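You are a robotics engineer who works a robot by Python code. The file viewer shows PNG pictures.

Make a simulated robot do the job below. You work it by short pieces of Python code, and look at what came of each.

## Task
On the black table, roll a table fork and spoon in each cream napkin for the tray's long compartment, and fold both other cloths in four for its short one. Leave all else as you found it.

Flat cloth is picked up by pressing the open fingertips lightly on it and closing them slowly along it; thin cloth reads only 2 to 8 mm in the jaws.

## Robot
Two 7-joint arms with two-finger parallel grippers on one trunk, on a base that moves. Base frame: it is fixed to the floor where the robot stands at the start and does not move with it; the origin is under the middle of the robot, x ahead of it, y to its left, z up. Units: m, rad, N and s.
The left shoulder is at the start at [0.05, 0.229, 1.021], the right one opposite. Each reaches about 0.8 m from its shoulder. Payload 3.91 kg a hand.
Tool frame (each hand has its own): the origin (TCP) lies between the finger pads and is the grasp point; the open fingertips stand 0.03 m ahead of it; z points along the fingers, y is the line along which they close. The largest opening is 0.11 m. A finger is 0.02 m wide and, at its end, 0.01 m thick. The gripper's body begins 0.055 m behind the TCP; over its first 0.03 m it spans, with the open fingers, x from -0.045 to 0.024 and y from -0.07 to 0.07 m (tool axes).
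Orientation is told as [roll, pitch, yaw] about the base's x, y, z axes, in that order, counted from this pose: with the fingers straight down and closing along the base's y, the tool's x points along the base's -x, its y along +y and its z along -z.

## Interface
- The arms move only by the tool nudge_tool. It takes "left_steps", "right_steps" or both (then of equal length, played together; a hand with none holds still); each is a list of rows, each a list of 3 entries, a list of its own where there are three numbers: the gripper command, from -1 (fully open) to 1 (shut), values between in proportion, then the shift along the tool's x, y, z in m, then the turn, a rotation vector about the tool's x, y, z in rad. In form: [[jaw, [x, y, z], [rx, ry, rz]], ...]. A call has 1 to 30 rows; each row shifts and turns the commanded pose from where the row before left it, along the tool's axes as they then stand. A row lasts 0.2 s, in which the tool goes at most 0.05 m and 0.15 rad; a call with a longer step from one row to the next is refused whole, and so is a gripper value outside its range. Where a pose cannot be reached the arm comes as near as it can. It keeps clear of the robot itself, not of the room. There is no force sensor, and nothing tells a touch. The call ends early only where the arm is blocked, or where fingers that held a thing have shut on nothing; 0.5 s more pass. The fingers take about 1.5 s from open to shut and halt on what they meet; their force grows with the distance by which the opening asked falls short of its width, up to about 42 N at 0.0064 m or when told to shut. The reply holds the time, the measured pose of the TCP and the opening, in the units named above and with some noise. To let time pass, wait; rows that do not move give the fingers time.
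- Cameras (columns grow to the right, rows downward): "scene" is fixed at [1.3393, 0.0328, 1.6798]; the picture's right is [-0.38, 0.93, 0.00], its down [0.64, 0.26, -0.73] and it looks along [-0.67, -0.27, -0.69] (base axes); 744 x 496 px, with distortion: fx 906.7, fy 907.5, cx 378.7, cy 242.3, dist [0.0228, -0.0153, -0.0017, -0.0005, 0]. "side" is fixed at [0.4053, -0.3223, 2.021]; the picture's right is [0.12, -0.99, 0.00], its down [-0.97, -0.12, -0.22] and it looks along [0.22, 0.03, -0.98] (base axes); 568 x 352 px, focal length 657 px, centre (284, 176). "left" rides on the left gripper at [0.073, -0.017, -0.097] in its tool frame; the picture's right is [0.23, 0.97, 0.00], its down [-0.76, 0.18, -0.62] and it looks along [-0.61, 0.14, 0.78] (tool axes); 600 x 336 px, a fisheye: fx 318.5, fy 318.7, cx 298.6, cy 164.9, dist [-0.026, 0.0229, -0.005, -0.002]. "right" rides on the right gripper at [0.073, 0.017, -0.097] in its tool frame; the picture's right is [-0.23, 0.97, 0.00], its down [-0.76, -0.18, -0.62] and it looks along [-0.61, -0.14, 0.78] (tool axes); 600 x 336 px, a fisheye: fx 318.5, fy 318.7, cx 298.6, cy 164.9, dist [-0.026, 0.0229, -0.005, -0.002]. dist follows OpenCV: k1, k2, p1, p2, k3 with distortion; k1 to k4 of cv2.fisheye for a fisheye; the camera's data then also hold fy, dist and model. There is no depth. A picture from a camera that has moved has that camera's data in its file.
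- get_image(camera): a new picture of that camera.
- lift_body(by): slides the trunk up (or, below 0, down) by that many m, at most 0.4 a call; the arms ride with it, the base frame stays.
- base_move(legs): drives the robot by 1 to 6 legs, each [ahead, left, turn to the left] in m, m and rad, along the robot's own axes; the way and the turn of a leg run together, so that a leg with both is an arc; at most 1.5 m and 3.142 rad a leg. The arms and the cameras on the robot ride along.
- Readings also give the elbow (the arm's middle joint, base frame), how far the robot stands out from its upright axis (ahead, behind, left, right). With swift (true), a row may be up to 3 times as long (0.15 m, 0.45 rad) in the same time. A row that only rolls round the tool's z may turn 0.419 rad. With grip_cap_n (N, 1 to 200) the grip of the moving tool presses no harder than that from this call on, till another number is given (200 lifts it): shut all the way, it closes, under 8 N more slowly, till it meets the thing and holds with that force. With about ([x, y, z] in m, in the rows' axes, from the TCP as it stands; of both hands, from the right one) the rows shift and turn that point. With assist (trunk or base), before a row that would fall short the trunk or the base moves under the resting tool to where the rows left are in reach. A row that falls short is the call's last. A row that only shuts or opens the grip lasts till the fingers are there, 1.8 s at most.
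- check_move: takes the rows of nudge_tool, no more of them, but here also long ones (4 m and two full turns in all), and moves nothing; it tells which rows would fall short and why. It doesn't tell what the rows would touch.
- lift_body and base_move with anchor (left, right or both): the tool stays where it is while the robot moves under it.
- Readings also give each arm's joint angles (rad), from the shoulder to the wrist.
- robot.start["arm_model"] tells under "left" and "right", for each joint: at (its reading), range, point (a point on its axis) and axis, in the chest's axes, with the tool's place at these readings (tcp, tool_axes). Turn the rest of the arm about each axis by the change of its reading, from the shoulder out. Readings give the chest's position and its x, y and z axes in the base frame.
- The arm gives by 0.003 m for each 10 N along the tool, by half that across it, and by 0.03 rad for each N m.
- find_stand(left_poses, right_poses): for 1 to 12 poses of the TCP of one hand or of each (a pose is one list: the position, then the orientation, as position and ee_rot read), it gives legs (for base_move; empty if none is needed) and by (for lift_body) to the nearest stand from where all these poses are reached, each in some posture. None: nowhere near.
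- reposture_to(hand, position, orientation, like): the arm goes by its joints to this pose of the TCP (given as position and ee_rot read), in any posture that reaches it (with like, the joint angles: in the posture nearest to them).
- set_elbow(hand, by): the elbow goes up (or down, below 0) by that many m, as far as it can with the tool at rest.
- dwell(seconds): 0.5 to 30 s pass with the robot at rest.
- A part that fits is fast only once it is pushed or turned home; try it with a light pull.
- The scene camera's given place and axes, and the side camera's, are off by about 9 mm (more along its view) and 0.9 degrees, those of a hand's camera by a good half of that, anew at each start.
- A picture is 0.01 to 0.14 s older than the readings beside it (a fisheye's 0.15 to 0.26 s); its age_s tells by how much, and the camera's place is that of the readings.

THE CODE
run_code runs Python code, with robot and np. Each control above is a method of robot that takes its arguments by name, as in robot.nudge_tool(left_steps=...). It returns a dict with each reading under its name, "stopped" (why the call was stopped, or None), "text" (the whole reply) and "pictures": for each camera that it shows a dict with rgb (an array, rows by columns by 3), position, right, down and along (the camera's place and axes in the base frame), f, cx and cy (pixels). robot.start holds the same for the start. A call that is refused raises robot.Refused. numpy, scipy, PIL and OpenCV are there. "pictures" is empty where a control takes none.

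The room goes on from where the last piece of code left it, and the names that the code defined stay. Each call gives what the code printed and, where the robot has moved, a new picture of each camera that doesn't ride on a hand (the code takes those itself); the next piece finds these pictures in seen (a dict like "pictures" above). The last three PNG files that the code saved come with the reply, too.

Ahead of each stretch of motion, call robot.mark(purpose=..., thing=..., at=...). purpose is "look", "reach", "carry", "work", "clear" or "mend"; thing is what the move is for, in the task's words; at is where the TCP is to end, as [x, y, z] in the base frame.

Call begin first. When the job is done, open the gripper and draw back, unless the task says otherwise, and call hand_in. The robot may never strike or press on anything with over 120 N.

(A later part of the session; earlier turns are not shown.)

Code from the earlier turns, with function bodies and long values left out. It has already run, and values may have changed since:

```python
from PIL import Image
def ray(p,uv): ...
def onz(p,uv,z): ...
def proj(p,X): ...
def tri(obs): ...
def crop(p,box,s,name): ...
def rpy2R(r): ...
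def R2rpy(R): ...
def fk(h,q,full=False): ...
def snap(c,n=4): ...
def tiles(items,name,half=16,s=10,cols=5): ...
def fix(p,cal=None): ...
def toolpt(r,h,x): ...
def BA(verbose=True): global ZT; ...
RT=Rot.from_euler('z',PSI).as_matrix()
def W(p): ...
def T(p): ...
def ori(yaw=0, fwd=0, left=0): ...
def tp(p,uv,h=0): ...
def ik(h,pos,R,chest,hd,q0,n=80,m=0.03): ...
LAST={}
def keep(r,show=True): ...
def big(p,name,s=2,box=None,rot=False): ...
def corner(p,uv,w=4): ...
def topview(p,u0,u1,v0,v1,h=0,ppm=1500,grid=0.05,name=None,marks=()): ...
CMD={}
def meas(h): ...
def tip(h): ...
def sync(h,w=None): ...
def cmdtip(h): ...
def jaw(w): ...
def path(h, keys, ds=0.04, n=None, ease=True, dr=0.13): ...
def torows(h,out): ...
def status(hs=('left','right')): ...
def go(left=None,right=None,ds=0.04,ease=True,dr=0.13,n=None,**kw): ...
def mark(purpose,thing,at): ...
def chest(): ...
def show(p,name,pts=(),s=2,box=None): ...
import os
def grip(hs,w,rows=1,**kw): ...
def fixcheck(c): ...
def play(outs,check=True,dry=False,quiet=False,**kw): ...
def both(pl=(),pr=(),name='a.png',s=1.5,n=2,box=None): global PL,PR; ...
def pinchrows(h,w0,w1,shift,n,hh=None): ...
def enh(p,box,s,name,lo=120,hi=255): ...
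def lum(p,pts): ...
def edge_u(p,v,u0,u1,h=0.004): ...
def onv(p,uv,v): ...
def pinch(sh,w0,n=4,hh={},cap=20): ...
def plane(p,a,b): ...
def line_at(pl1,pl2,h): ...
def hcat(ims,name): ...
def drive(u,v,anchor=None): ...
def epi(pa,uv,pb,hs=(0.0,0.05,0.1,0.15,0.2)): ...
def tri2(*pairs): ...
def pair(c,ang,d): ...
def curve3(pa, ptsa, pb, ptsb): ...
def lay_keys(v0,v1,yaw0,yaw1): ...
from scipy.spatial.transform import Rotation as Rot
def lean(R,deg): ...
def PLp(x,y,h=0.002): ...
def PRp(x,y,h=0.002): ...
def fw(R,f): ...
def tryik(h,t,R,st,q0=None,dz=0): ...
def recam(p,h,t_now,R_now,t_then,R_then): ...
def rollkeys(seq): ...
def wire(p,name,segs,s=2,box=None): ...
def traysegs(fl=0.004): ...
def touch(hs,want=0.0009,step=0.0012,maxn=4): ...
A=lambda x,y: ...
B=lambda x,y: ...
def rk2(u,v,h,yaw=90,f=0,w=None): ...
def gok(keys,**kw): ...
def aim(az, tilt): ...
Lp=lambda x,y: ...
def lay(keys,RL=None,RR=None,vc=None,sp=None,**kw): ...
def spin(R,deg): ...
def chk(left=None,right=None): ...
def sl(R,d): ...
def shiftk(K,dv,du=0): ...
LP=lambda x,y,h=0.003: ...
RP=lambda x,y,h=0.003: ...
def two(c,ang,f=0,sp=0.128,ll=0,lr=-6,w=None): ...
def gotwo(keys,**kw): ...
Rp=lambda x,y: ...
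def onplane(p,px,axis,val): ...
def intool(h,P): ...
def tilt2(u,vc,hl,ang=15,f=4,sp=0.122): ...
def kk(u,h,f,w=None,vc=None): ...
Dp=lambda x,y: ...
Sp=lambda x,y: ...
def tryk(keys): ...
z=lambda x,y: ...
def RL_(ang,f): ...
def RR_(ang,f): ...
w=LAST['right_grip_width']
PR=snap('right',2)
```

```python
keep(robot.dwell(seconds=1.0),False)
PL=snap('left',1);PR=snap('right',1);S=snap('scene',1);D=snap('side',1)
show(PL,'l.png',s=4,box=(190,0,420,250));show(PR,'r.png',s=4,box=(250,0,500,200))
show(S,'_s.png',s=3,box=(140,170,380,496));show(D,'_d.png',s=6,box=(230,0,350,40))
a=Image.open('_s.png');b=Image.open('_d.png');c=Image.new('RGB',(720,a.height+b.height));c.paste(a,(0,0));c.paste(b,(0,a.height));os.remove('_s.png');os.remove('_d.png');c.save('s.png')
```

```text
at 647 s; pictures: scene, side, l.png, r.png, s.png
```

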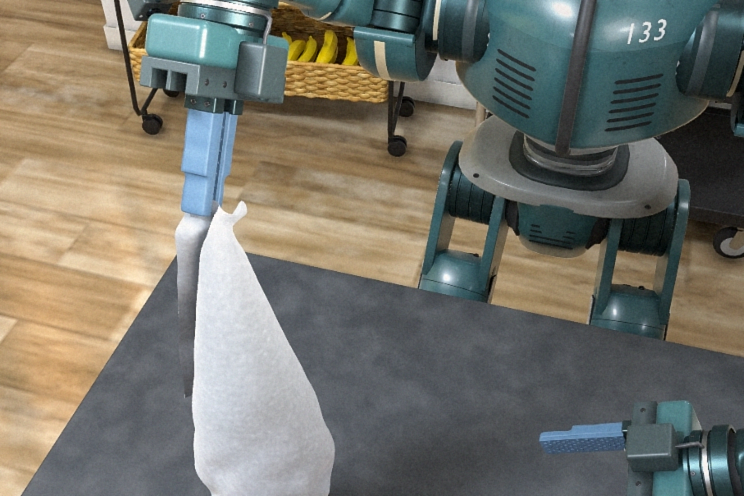

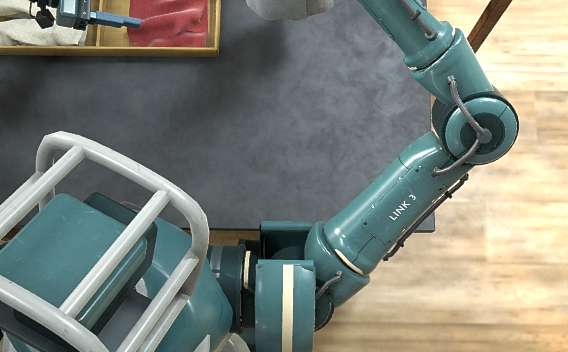

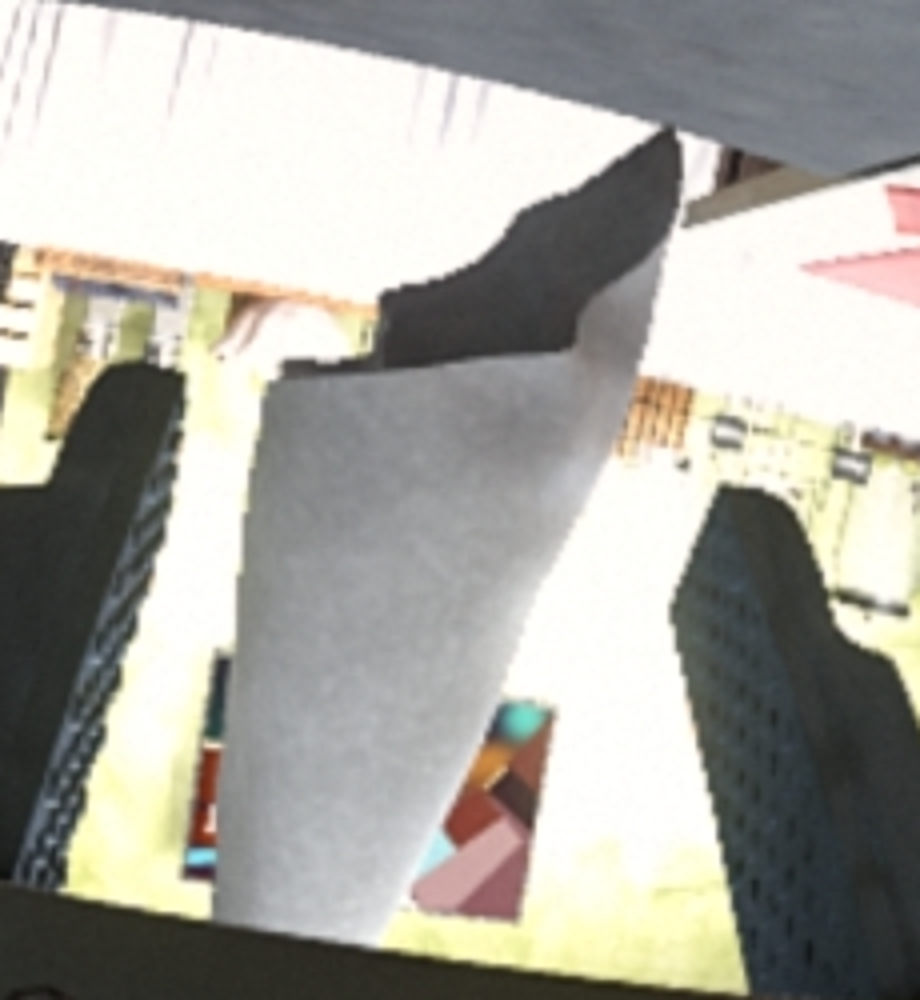

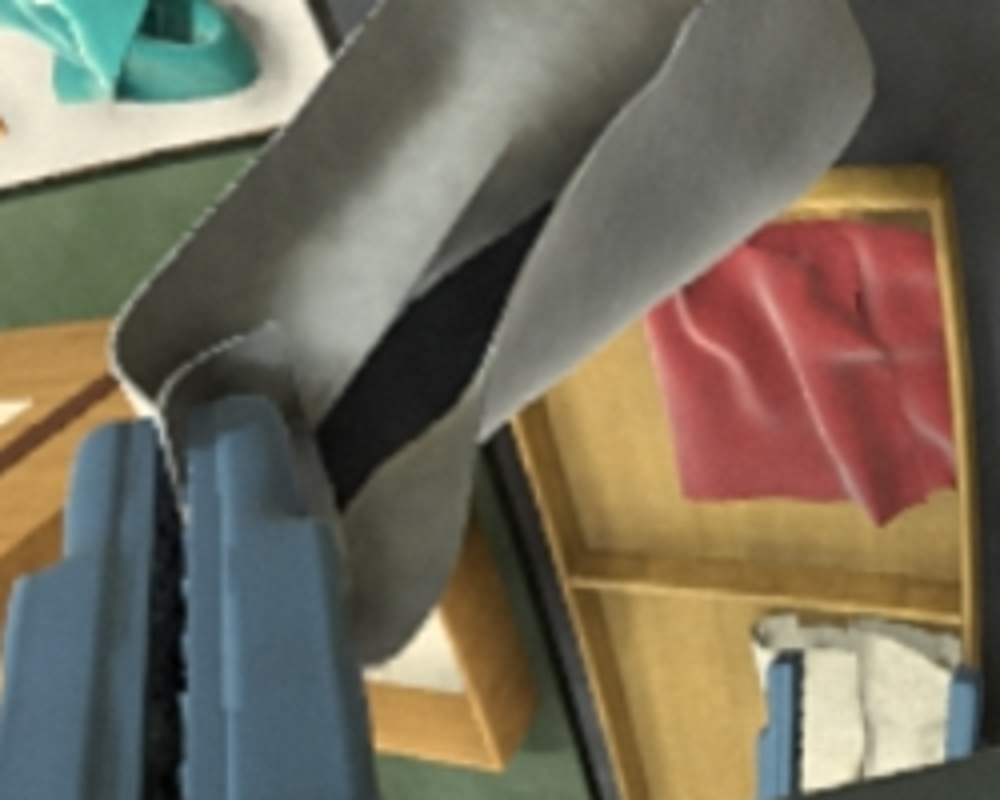

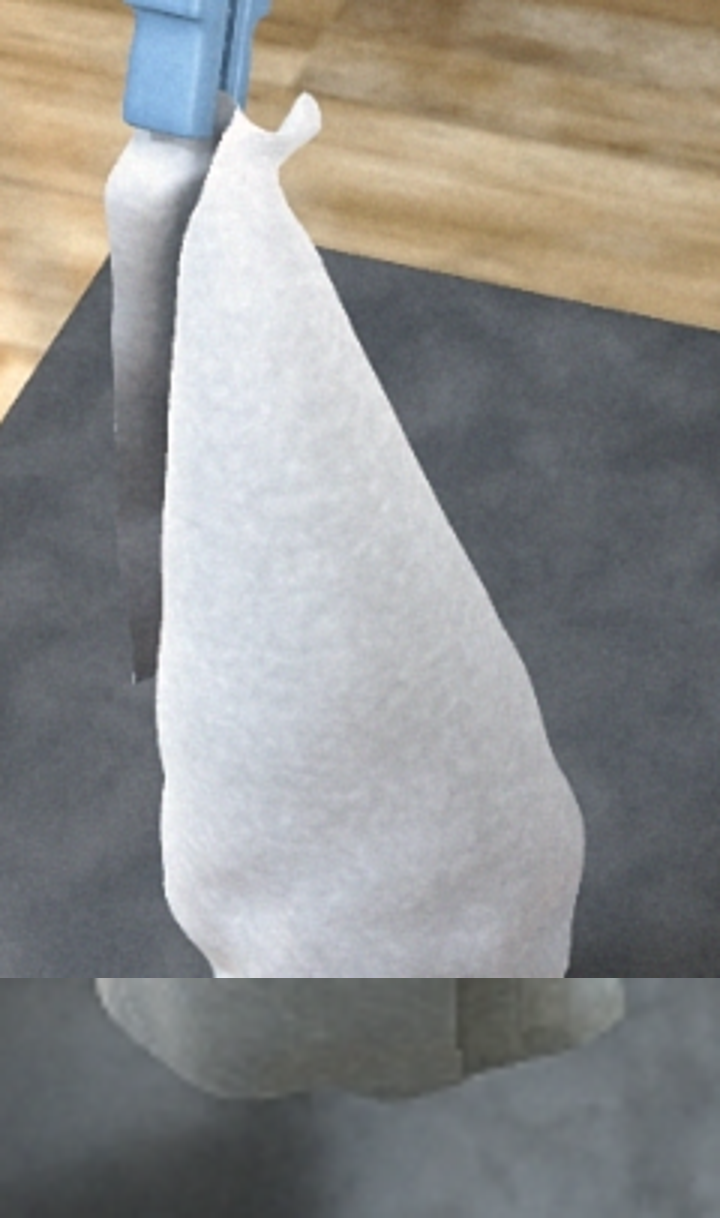

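```python
print('B',tri2((S,(184.2,396.5)),(D,(333.2,5.7))))
print('A',tri2((PL,(260.5,90.5)),(D,(306.2,16.5))))
print('bottom',[onplane(PL,(357.5,31),1,v).round(3) for v in (0.24,0.28,0.32)])
print('L pt',[onplane(PL,(285,73),1,v).round(3) for v in (0.2,0.22,0.24,0.28)])
print('scene B ray',[tp(S,(184.2,396.5),h).round(3) for h in (0.15,0.18,0.21,0.24)])
print('side B ray',[tp(D,(333.2,5.7),h).round(3) for h in (0.15,0.18,0.21,0.24)])
print('side A ray',[tp(D,(306.2,16.5),h).round(3) for h in (0.15,0.18,0.21,0.24)])
print('side left',[tp(D,(246,2),h).round(3) for h in (0.15,0.18,0.21)])
show(PR,'r.png',s=2)
```

```text
B (array([0.3602, 0.1985, 0.1828]), [0.0012, 0.0012])
A (array([0.3445, 0.2455, 0.1746]), [0.0011, 0.0011])
bottom [array([0.462, 0.24 , 0.061]), array([0.45 , 0.28 , 0.071]), array([0.439, 0.32 , 0.082])]
L pt [array([0.377, 0.2  , 0.142]), array([0.375, 0.22 , 0.143]), array([0.373, 0.24 , 0.145]), array([0.37 , 0.28 , 0.148])]
scene B ray [array([[0.34 , 0.182, 0.15 ]]), array([[0.359, 0.196, 0.18 ]]), array([[0.377, 0.21 , 0.21 ]]), array([[0.396, 0.224, 0.24 ]])]
side B ray [array([[0.376, 0.197, 0.15 ]]), array([[0.361, 0.199, 0.18 ]]), array([[0.346, 0.202, 0.21 ]]), array([[0.331, 0.204, 0.24 ]])]
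side A ray [array([[0.355, 0.245, 0.15 ]]), array([[0.341, 0.246, 0.18 ]]), array([[0.326, 0.246, 0.21 ]]), array([[0.311, 0.247, 0.24 ]])]
side left [array([[0.382, 0.351, 0.15 ]]), array([[0.367, 0.349, 0.18 ]]), array([[0.351, 0.347, 0.21 ]])]
at 647 s; pictures: r.png
```

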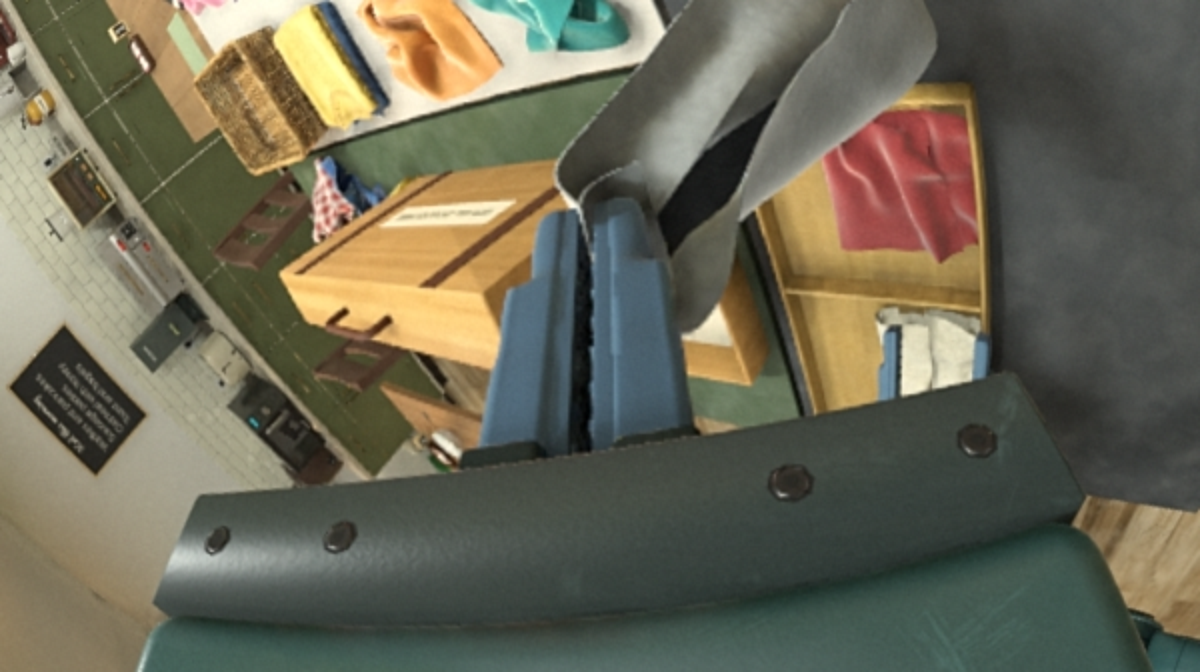

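```python
def tl_(R,az,t):
    ax=np.array([np.sin(np.radians(az)),-np.cos(np.radians(az)),0])
    return RT@Rot.from_rotvec(ax*np.radians(t)).as_matrix()@RT.T@R
import io,contextlib
def ok(left=None,right=None,**kw):
    b=io.StringIO()
    with contextlib.redirect_stdout(b): c=go(left=left,right=right,dry=True,**kw)
    return b.getvalue()[:230].replace('\n',' ')
for pos in [(0.27,0.37,0.425),(0.25,0.42,0.42)]:
  for yaw in (235,250):
    for az,t in [(20,30),(20,40),(50,30)]:
        Rk=[(tuple((np.array(pos)+[0.37,0.26,0.44])/2),tl_(ori((80+yaw)/2),az/2,(35+t)/2),None),(pos,tl_(ori(yaw),az,t),None)]
        print(pos,yaw,az,t,ok(right=Rk,dr=0.145))
```

```text
(0.27, 0.37, 0.425) 235 20 30 20 every row is in reach 
(0.27, 0.37, 0.425) 235 20 40 20 every row is in reach 
(0.27, 0.37, 0.425) 235 50 30 19 every row is in reach 
(0.27, 0.37, 0.425) 250 20 30 22 right hand would fall short: row 21, 22 (row 21: joint 7 at its end (1 is at the shoulder); short by 0.005 m and 0.087 rad; another posture of the arm reaches the last pose; with assist the robot looks for a place from which th
(0.27, 0.37, 0.425) 250 20 40 22 right hand would fall short: row 22 (row 22: joint 7 at its end (1 is at the shoulder); short by 0.003 m and 0.07 rad; another posture of the arm reaches the last pose; with assist the robot looks for a place from which the row
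(0.27, 0.37, 0.425) 250 50 30 21 right hand would fall short: row 20, 21 (row 20: joint 7 at its end (1 is at the shoulder); short by 0.004 m and 0.105 rad; another posture of the arm reaches the last pose; with assist the robot looks for a place from which th
(0.25, 0.42, 0.42) 235 20 30 20 every row is in reach 
(0.25, 0.42, 0.42) 235 20 40 20 every row is in reach 
(0.25, 0.42, 0.42) 235 50 30 19 every row is in reach 
(0.25, 0.42, 0.42) 250 20 30 22 every row is in reach 
(0.25, 0.42, 0.42) 250 20 40 22 every row is in reach 
(0.25, 0.42, 0.42) 250 50 30 21 every row is in reach
at 647 s; pictures: scene, side
```

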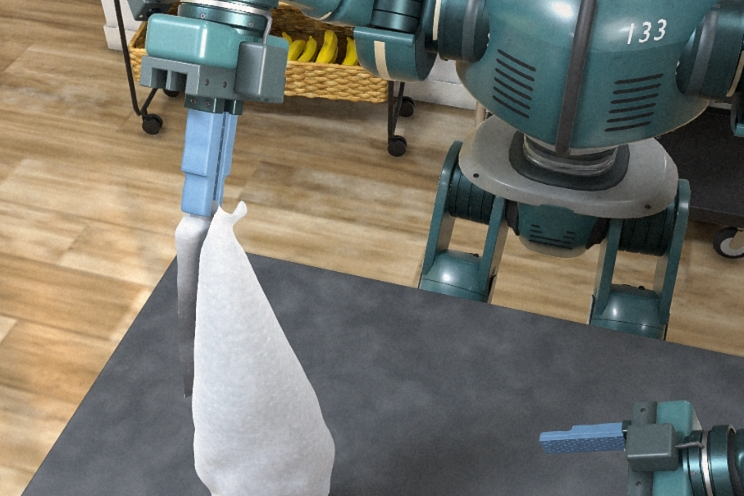

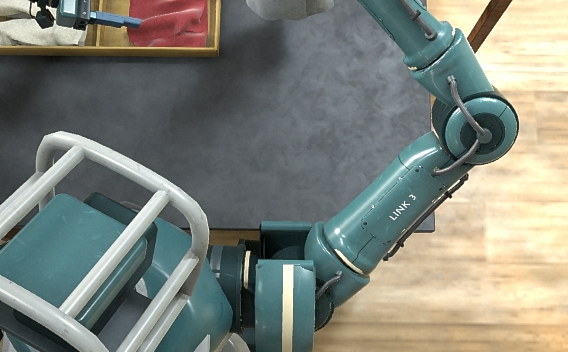

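```python
Rk=[((0.31,0.33,0.435),tl_(ori(165),10,32),None),((0.25,0.42,0.43),tl_(ori(250),20,30),None)]
Lk=[((0.32,0.60,0.185),aim(-90,60),0.06),((0.265,0.615,0.18),aim(-93,62),0.06)]
print(ok(left=Lk,right=Rk,dr=0.135))
chk(left=[Lk[-1],((0.255,0.47,0.17),aim(-100,68),None)])
chk(left=[Lk[-1],((0.28,0.46,0.17),aim(-115,68),None)])
```

```text
23 every row is in reach 
every row is in reach
every row is in reach
at 647 s; pictures: scene, side
```

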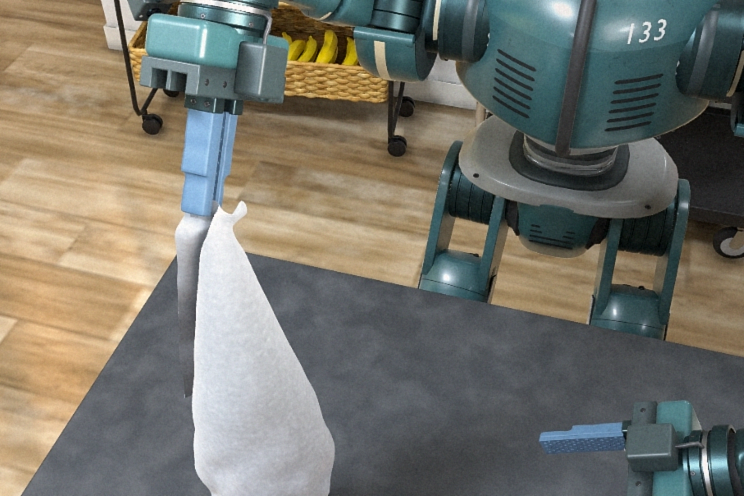

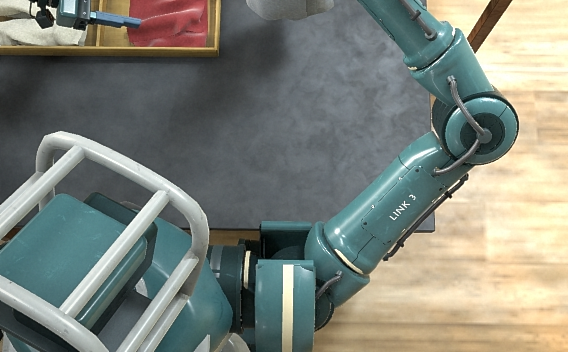

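```python
mark('carry','grey cloth (turn its free corner to the left hand)',(0.25,0.42,0.43))
go(left=Lk,right=Rk,dr=0.135)
keep(robot.dwell(seconds=1.0),False)
PL=snap('left',1);PR=snap('right',1);S=snap('scene',1);D=snap('side',1)
show(PL,'l.png',s=2);show(S,'s.png',s=3,box=(330,150,680,496));show(D,'d.png',s=4,box=(80,0,330,170))
```

```text
t 652.0 rows 23
left tip [0.2652 0.6144 0.18  ] meas-cmd mm [ 0.2 -0.6 -0. ] rot [ 0.003  0.004 -0.001] w 0.0611 q [1.025, 1.042, -1.058, 1.777, 2.274, -1.094, -1.176]
right tip [0.2503 0.4195 0.4306] meas-cmd mm [ 0.3 -0.5  0.6] rot [ 0.    -0.003 -0.004] w 0.002 q [2.059, 0.532, -1.197, 1.817, 1.702, -1.765, -3.005]
at 655 s; pictures: scene, side, l.png, s.png, d.png
```

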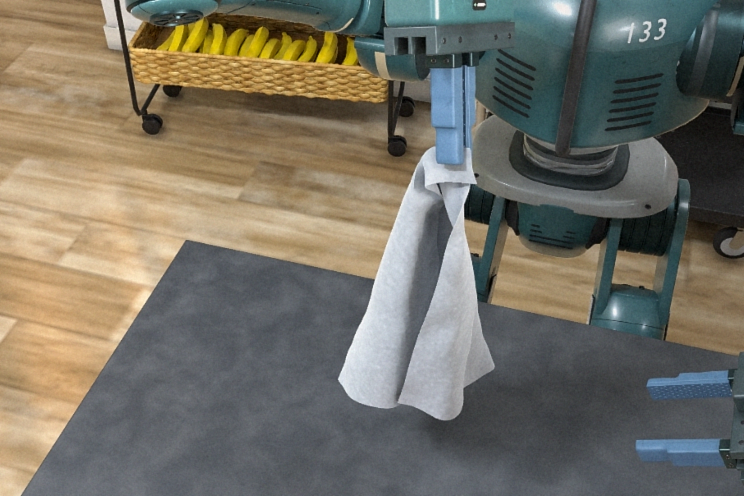

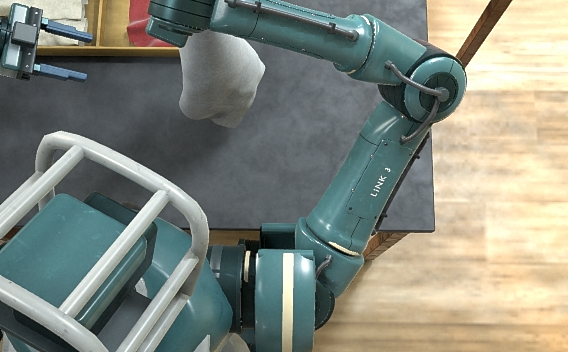

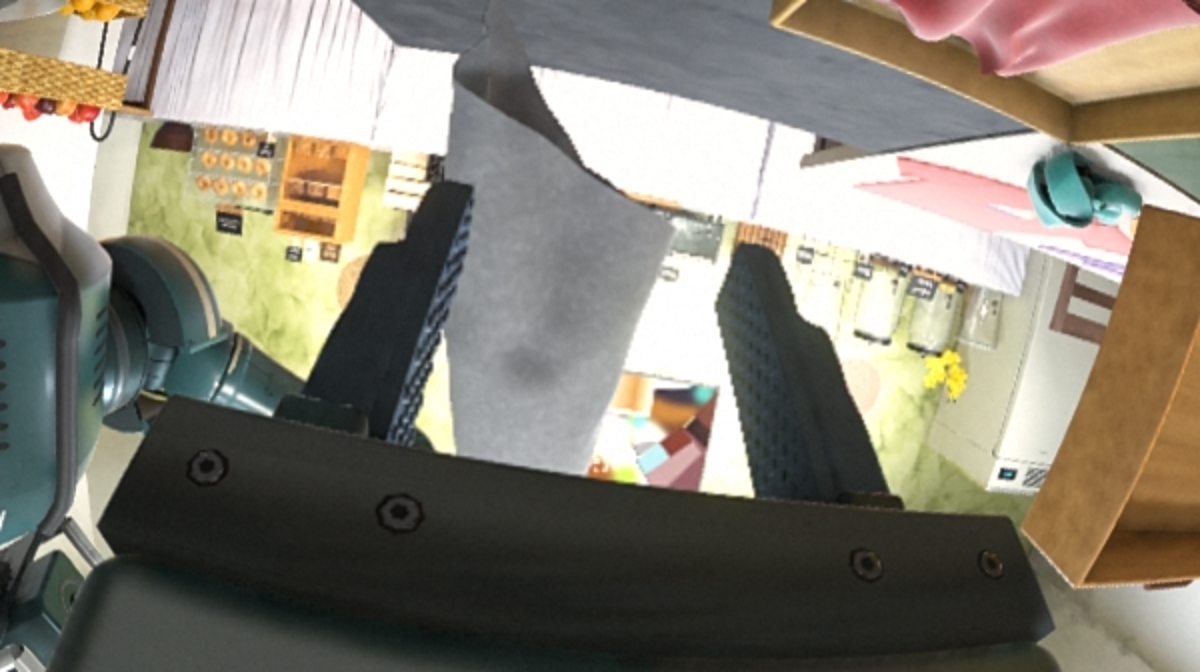

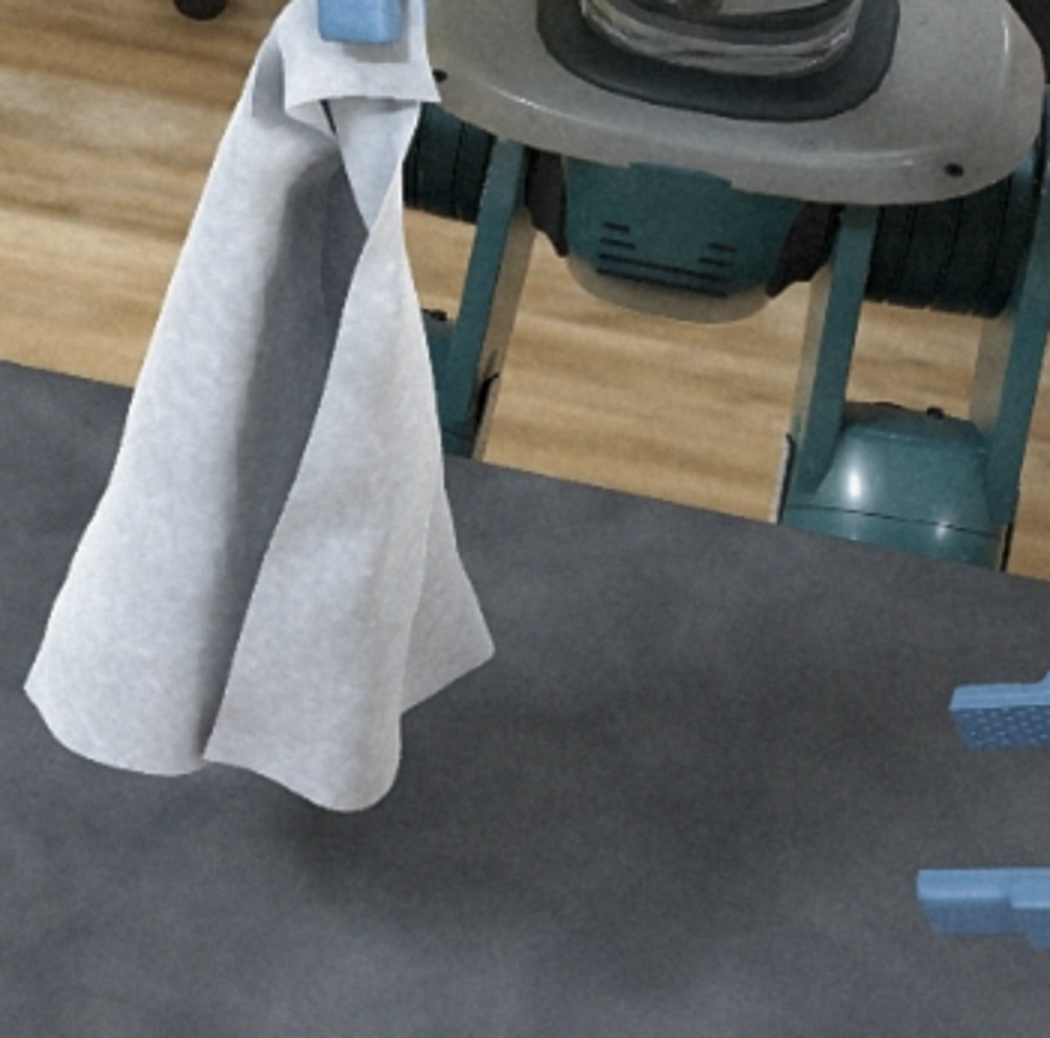

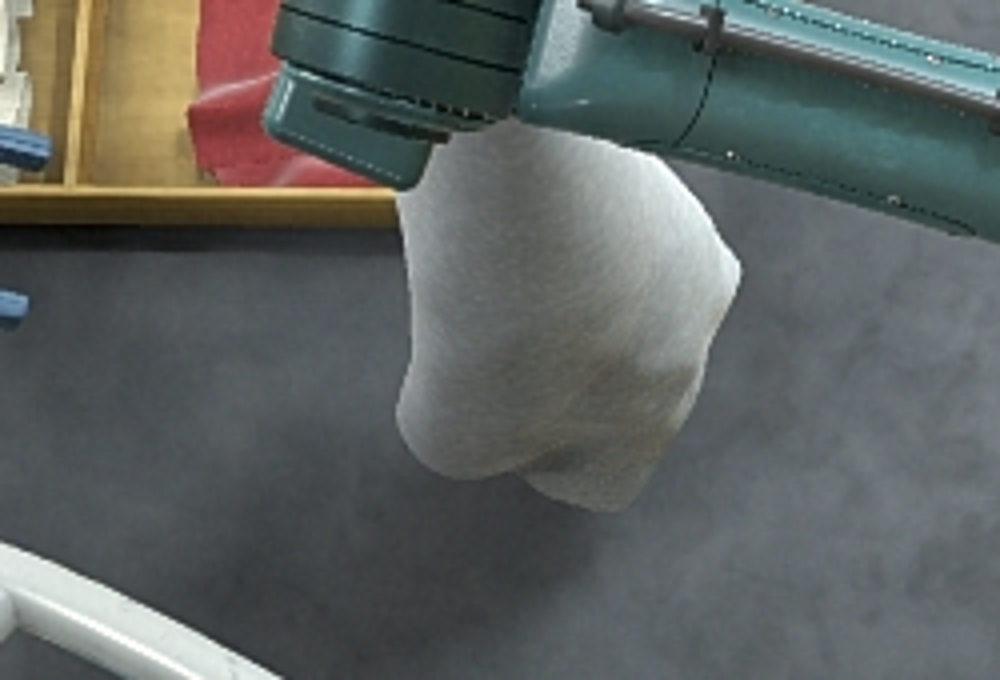

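```python
print('fold right',tri2((S,(338,379.5)),(D,(264.5,66.5))))
print('near-left',tri2((S,(494.3,367)),(D,(179.5,103))))
print('far-left',tri2((S,(462,412)),(PL,(336,114))))
print('B ray',[tp(S,(398,402),h).round(3) for h in (0.15,0.17,0.19)])
for pos in [(0.25,0.42,0.42),(0.20,0.42,0.42),(0.17,0.44,0.42)]:
  for yaw in (250,235,220):
    for az,t in [(110,35),(135,35),(160,30)]:
        Rk=[(tuple((np.array(pos)+[0.25,0.42,0.43])/2),tl_(ori((250+yaw)/2),(20+az)/2,26),None),(pos,tl_(ori(yaw),az,t),None)]
        print(pos,yaw,az,t,ok(right=Rk,dr=0.13)[:140])
```

```text
fold right (array([0.2674, 0.3168, 0.1345]), [0.0004, 0.0004])
near-left (array([0.2014, 0.4651, 0.1264]), [0.0005, 0.0005])
far-left (array([0.3052, 0.4512, 0.1717]), [0.0063, 0.0063])
B ray [array([[0.288, 0.385, 0.15 ]]), array([[0.302, 0.389, 0.17 ]]), array([[0.316, 0.393, 0.19 ]])]
(0.25, 0.42, 0.42) 250 110 35 8 right hand would fall short: row 2, 3, 5, 8 (row 2: joint 6, 7 at its end (1 is at the shoulder); short by 0.002 m and 0.052 rad; another 
(0.25, 0.42, 0.42) 250 135 35 9 right hand would fall short: row 2, 4, 6, 7, 8 (row 2: joint 6, 7 at its end (1 is at the shoulder); short by 0.002 m and 0.052 rad; anoth
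(0.25, 0.42, 0.42) 250 160 30 10 right hand would fall short: row 3, 5, 6, 7, 8, 9 (row 3: joint 6, 7 at its end (1 is at the shoulder); short by 0.006 m and 0.122 rad; a
(0.25, 0.42, 0.42) 235 110 35 8 every row is in reach 
(0.25, 0.42, 0.42) 235 135 35 10 every row is in reach 
(0.25, 0.42, 0.42) 235 160 30 11 right hand would fall short: row 10 (row 10: joint 6, 7 at its end (1 is at the shoulder); short by 0.004 m and 0.105 rad; another postur
(0.25, 0.42, 0.42) 220 110 35 10 every row is in reach 
(0.25, 0.42, 0.42) 220 135 35 11 every row is in reach 
(0.25, 0.42, 0.42) 220 160 30 12 every row is in reach 
(0.2, 0.42, 0.42) 250 110 35 8 every row is in reach 
(0.2, 0.42, 0.42) 250 135 35 9 every row is in reach 
(0.2, 0.42, 0.42) 250 160 30 10 right hand would fall short: row 8, 9 (row 8: joint 6, 7 at its end (1 is at the shoulder); short by 0.001 m and 0.07 rad; another postur
(0.2, 0.42, 0.42) 235 110 35 8 every row is in reach 
(0.2, 0.42, 0.42) 235 135 35 10 every row is in reach 
(0.2, 0.42, 0.42) 235 160 30 11 every row is in reach 
(0.2, 0.42, 0.42) 220 110 35 10 every row is in reach 
(0.2, 0.42, 0.42) 220 135 35 11 every row is in reach 
(0.2, 0.42, 0.42) 220 160 30 12 every row is in reach 
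(0.17, 0.44, 0.42) 250 110 35 8 every row is in reach 
(0.17, 0.44, 0.42) 250 135 35 9 every row is in reach 
(0.17, 0.44, 0.42) 250 160 30 10 every row is in reach 
(0.17, 0.44, 0.42) 235 110 35 8 every row is in reach 
(0.17, 0.44, 0.42) 235 135 35 10 every row is in reach 
(0.17, 0.44, 0.42) 235 160 30 11 every row is in reach 
(0.17, 0.44, 0.42) 220 110 35 10 every row is in reach 
(0.17, 0.44, 0.42) 220 135 35 11 every row is in reach 
(0.17, 0.44, 0.42) 220 160 30 12 every row is in reach
at 655 s; pictures: scene, side
```

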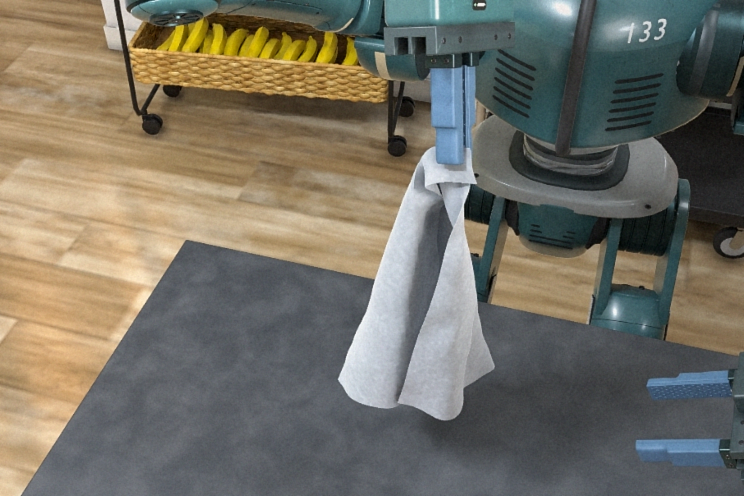

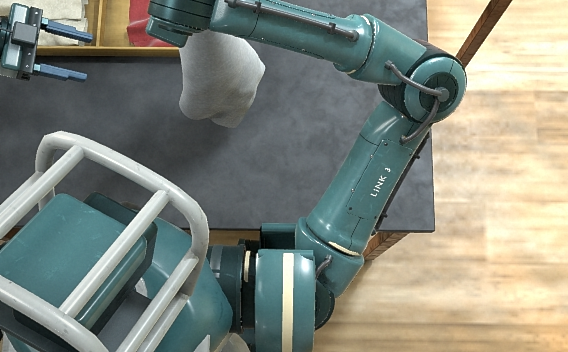

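```python
Rk=[((0.225,0.42,0.43),tl_(ori(247),80,26),None),((0.20,0.42,0.425),tl_(ori(247),142,36),None)]
print(ok(right=Rk,dr=0.11))
go(right=Rk,dr=0.11)
keep(robot.dwell(seconds=1.0),False)
PL=snap('left',1);PR=snap('right',1);S=snap('scene',1);D=snap('side',1)
show(PL,'l.png',s=2);show(S,'s.png',s=3,box=(330,100,680,446));show(D,'d.png',s=4,box=(80,0,330,190))
```

```text
11 every row is in reach 
t 657.8 rows 11
right tip [0.2009 0.4195 0.4246] meas-cmd mm [ 0.9 -0.5 -0.4] rot [-0.005  0.001  0.001] w 0.002 q [1.831, 0.422, -1.101, 1.318, 2.389, -2.014, -2.958]
at 659 s; pictures: scene, side, l.png, s.png, d.png
```

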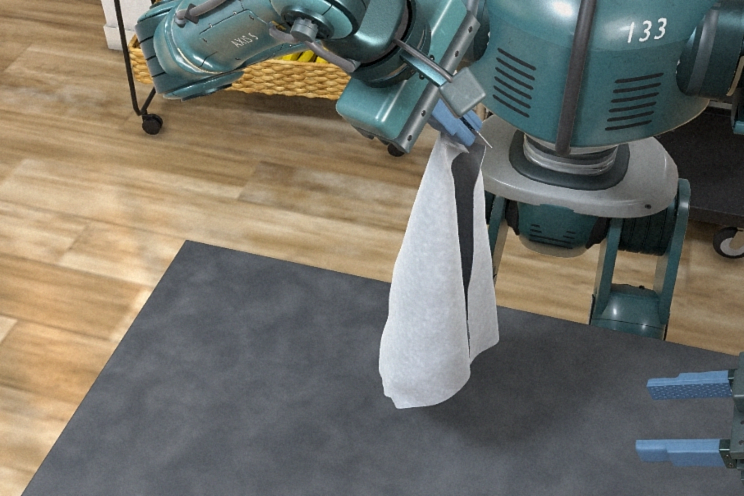

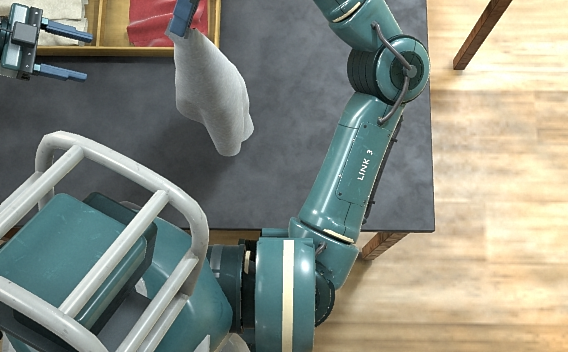

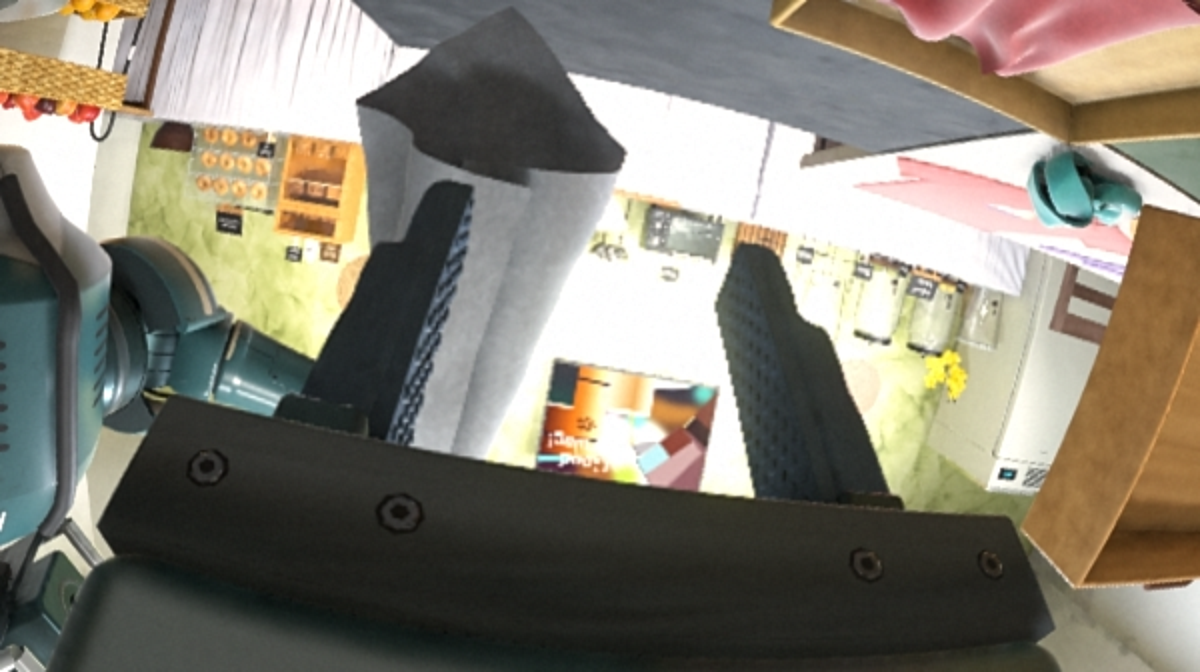

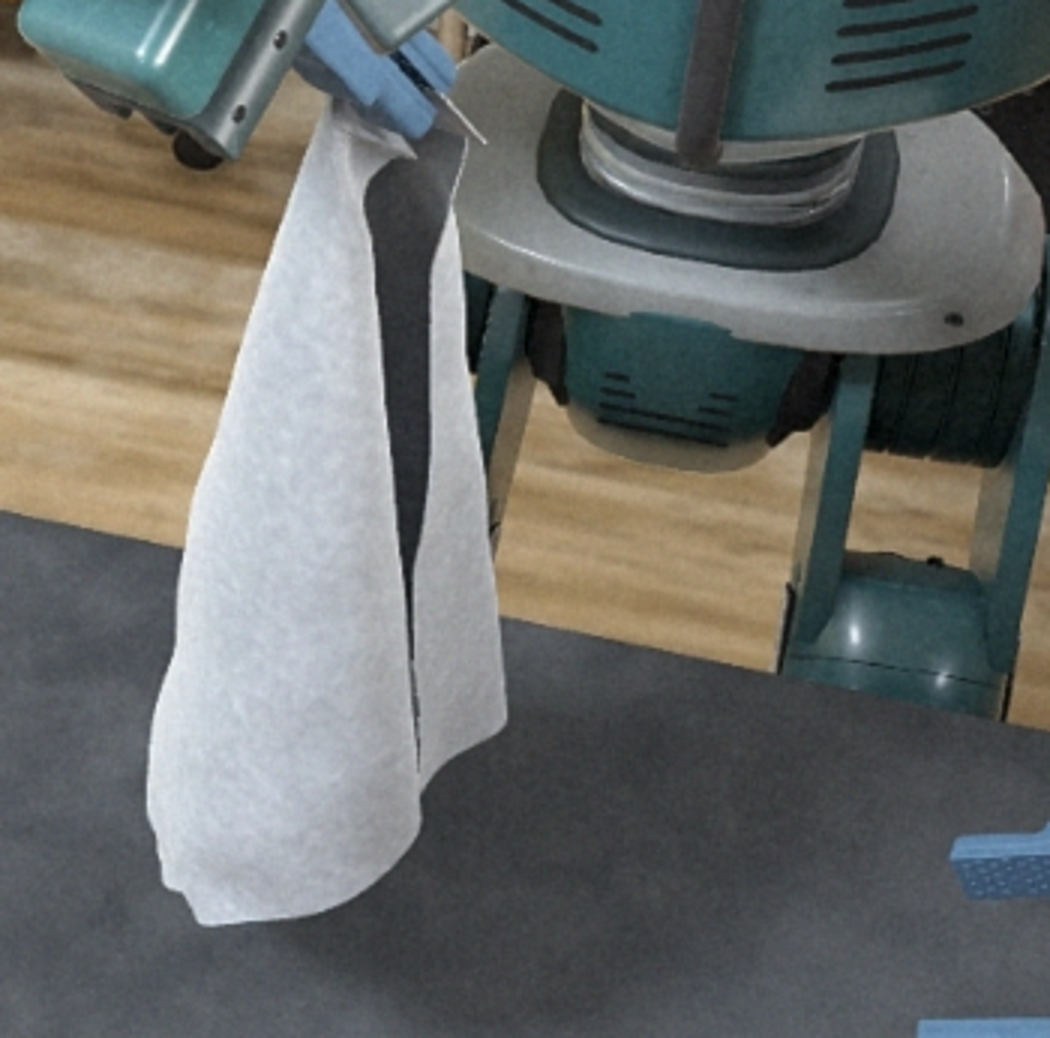

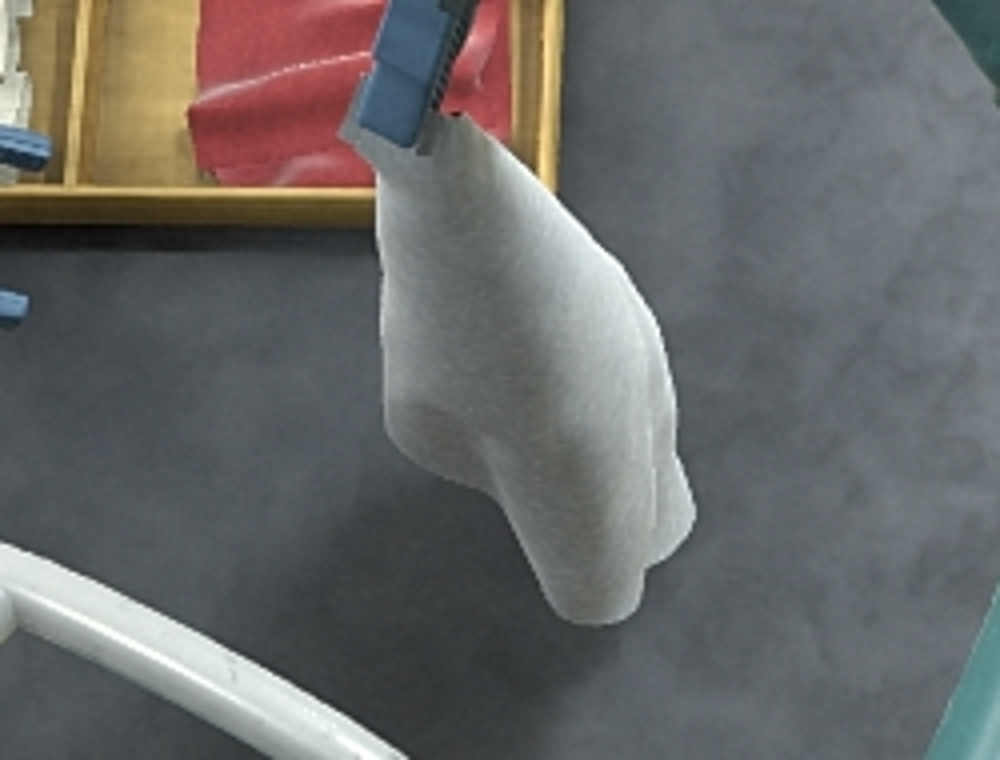

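```python
PL=snap('left',3);PR=snap('right',2);S=snap('scene',3)
im=PL['rgb'].astype(float);g=dict(PL);g['rgb']=np.clip((im-40)*1.4,0,255).astype(np.uint8)
show(g,'l.png',s=6,box=(170,0,330,170));show(S,'s.png',s=7,box=(410,290,530,420));show(PR,'r.png',s=2)
```

```text
at 659 s; pictures: l.png, s.png, r.png
```

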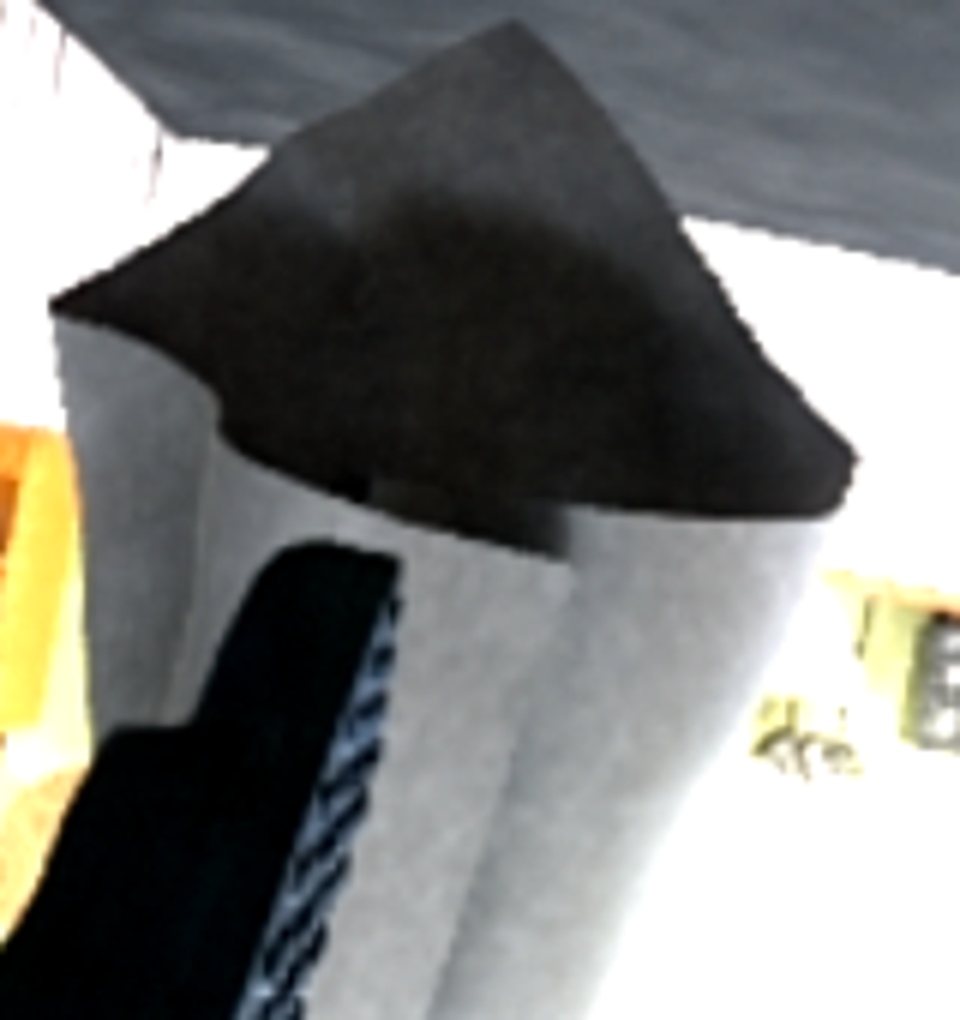

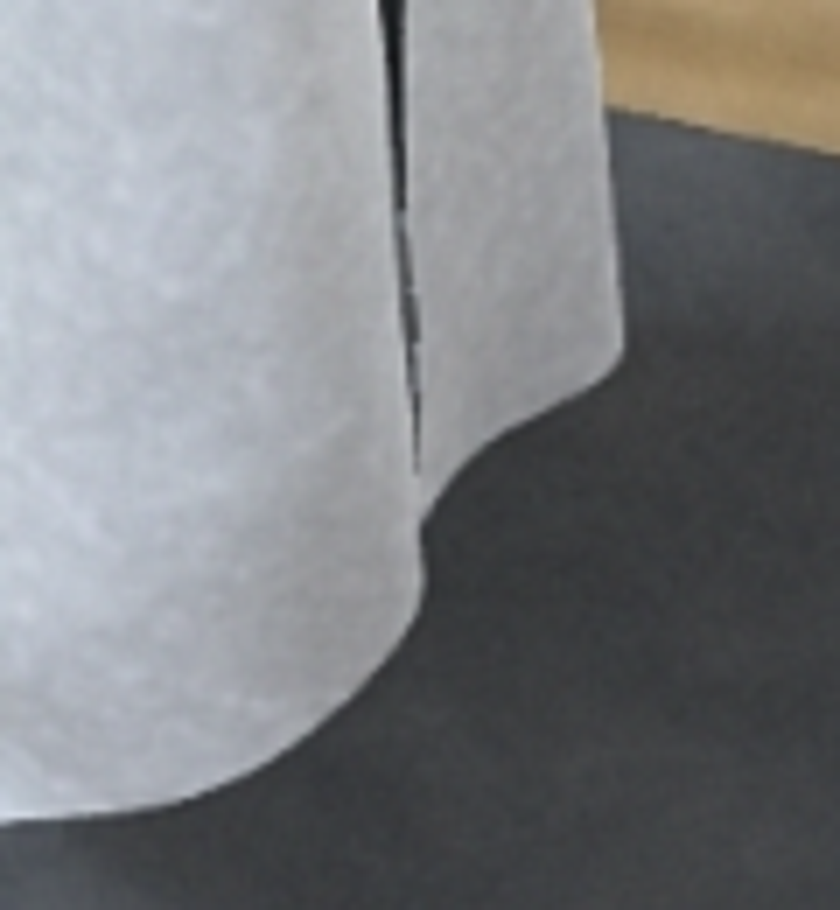

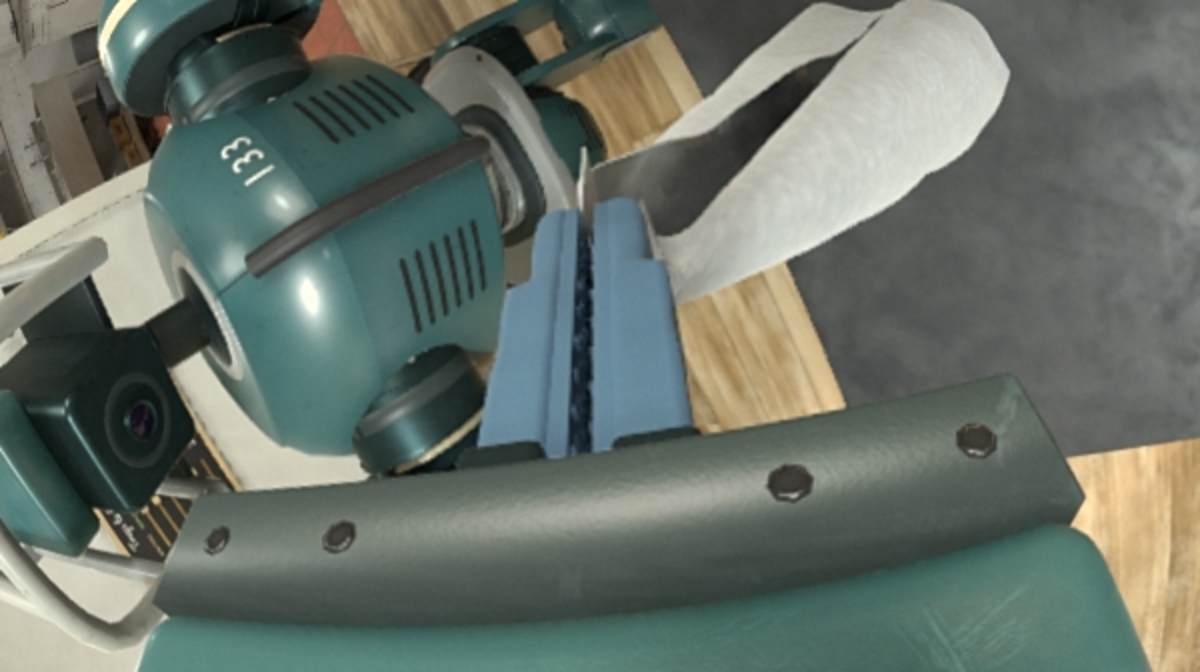

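```python
def match(pa,pts,pb,poly):
    poly=np.array(poly,float);P=np.concatenate([np.linspace(poly[i],poly[i+1],30) for i in range(len(poly)-1)])
    out=[]
    for q in pts:
        best=min((tri2((pa,q),(pb,tuple(x))) for x in P),key=lambda r:r[1][0]);out.append(best[0]);print(q,best)
    return np.array(out)
hemB_S=[(486,147),(481,168),(474,190),(473,240),(470,285),(468,310),(469.5,340),(470,365)]
hb=match(PL,[(265,93),(254,130),(242,168),(228,226)],S,hemB_S)
print('bulge NL',tri2((PL,(206,71)),(S,(498.5,340))),tri2((S,(498.5,340)),(D,(176,106))))
print('C ray',[onplane(PL,(255.5,3),1,v).round(3) for v in (0.32,0.35,0.38)])
print('right cam hem');hr=match(PR,[(340,72),(360,62),(385,42),(425,27)],S,hemB_S)
print('top flap',tri2((PR,(292,74)),(S,(491.5,147))),tri2((D,(164.5,33)),(S,(491.5,147))))
```

```text
(265, 93) (array([0.2362, 0.4445, 0.1627]), [0.0016, 0.0016])
(254, 130) (array([0.2335, 0.4412, 0.2006]), [0.0002, 0.0002])
(242, 168) (array([0.2283, 0.4364, 0.2422]), [0.0001, 0.0001])
(228, 226) (array([0.2229, 0.4342, 0.3105]), [0.0001, 0.0001])
bulge NL (array([0.1809, 0.4649, 0.1501]), [0.0025, 0.0025]) (array([0.187 , 0.4652, 0.1535]), [0.0003, 0.0003])
C ray [array([0.189, 0.32 , 0.031]), array([0.194, 0.35 , 0.041]), array([0.198, 0.38 , 0.05 ])]
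right cam hem
(340, 72) (array([0.2046, 0.4312, 0.3821]), [0.0, 0.0])
(360, 62) (array([0.2195, 0.4314, 0.3827]), [0.0, 0.0])
(385, 42) (array([0.2485, 0.4354, 0.4051]), [0.0, 0.0])
(425, 27) (array([0.2108, 0.4328, 0.2209]), [0.001, 0.001])
top flap (array([0.1994, 0.4403, 0.4106]), [0.002, 0.002]) (array([0.2024, 0.4388, 0.4112]), [0.0002, 0.0002])
at 659 s; pictures: none, as the robot has not moved
```

```python
for pos,rot in [((0.17,0.44,0.425),15),((0.17,0.46,0.425),22),((0.16,0.48,0.425),28),((0.15,0.50,0.425),35)]:
    Rk=[(pos,tl_(ori(247+rot),142+rot,36),None)]
    print(pos,rot,ok(right=Rk,dr=0.1)[:150])
for v in (0.47,0.5):
  for az in (-135,-150,-165):
    for tilt in (60,75):
        Lk=[((0.29,0.58,0.26),aim((az-93)/2,(62+tilt)/2),0.04),((0.25,v+0.03,0.32),aim(az,tilt),0.035),((0.18,v,0.32),aim(az,tilt),0.035),((0.19,v+0.01,0.18),aim(az,tilt),0.01)]
        print(v,az,tilt,ok(left=Lk,ds=0.045)[:150])
```

```text
(0.17, 0.44, 0.425) 15 4 right hand would fall short: row 2, 3 (row 2: joint 6, 7 at its end (1 is at the shoulder); short by 0.005 m and 0.052 rad; another posture of the a
(0.17, 0.46, 0.425) 22 5 right hand would fall short: row 2, 3, 4, 5 (row 2: joint 6, 7 at its end (1 is at the shoulder); short by 0.009 m and 0.07 rad; another posture of 
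(0.16, 0.48, 0.425) 28 6 right hand would fall short: row 2, 3, 4, 5, 6 (row 2: joint 6, 7 at its end (1 is at the shoulder); short by 0.011 m and 0.07 rad; another posture 
(0.15, 0.5, 0.425) 35 8 right hand would fall short: row 2, 3, 4, 5, 6, 7, 8 (row 2: joint 6, 7 at its end (1 is at the shoulder); short by 0.006 m and 0.052 rad; another p
0.47 -135 60 15 every row is in reach 
0.47 -135 75 16 every row is in reach 
0.47 -150 60 18 every row is in reach 
0.47 -150 75 18 every row is in reach 
0.47 -165 60 20 left hand would fall short: row 11, 12, 13 (row 11: joint 5, 6 at its end (1 is at the shoulder); short by 0.005 m and 0.035 rad; another posture o
0.47 -165 75 21 left hand would fall short: row 11, 12, 13, 14 (row 11: joint 5, 6 at its end (1 is at the shoulder); short by 0.019 m and 0.105 rad; another postu
0.5 -135 60 15 every row is in reach 
0.5 -135 75 16 every row is in reach 
0.5 -150 60 18 every row is in reach 
0.5 -150 75 18 every row is in reach 
0.5 -165 60 20 left hand would fall short: row 11, 12, 13 (row 11: joint 5, 6 at its end (1 is at the shoulder); short by 0.007 m and 0.052 rad; another posture o
0.5 -165 75 21 left hand would fall short: row 11, 12, 13, 14 (row 11: joint 5, 6 at its end (1 is at the shoulder); short by 0.014 m and 0.105 rad; another postu
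at 659 s; pictures: scene, side
```

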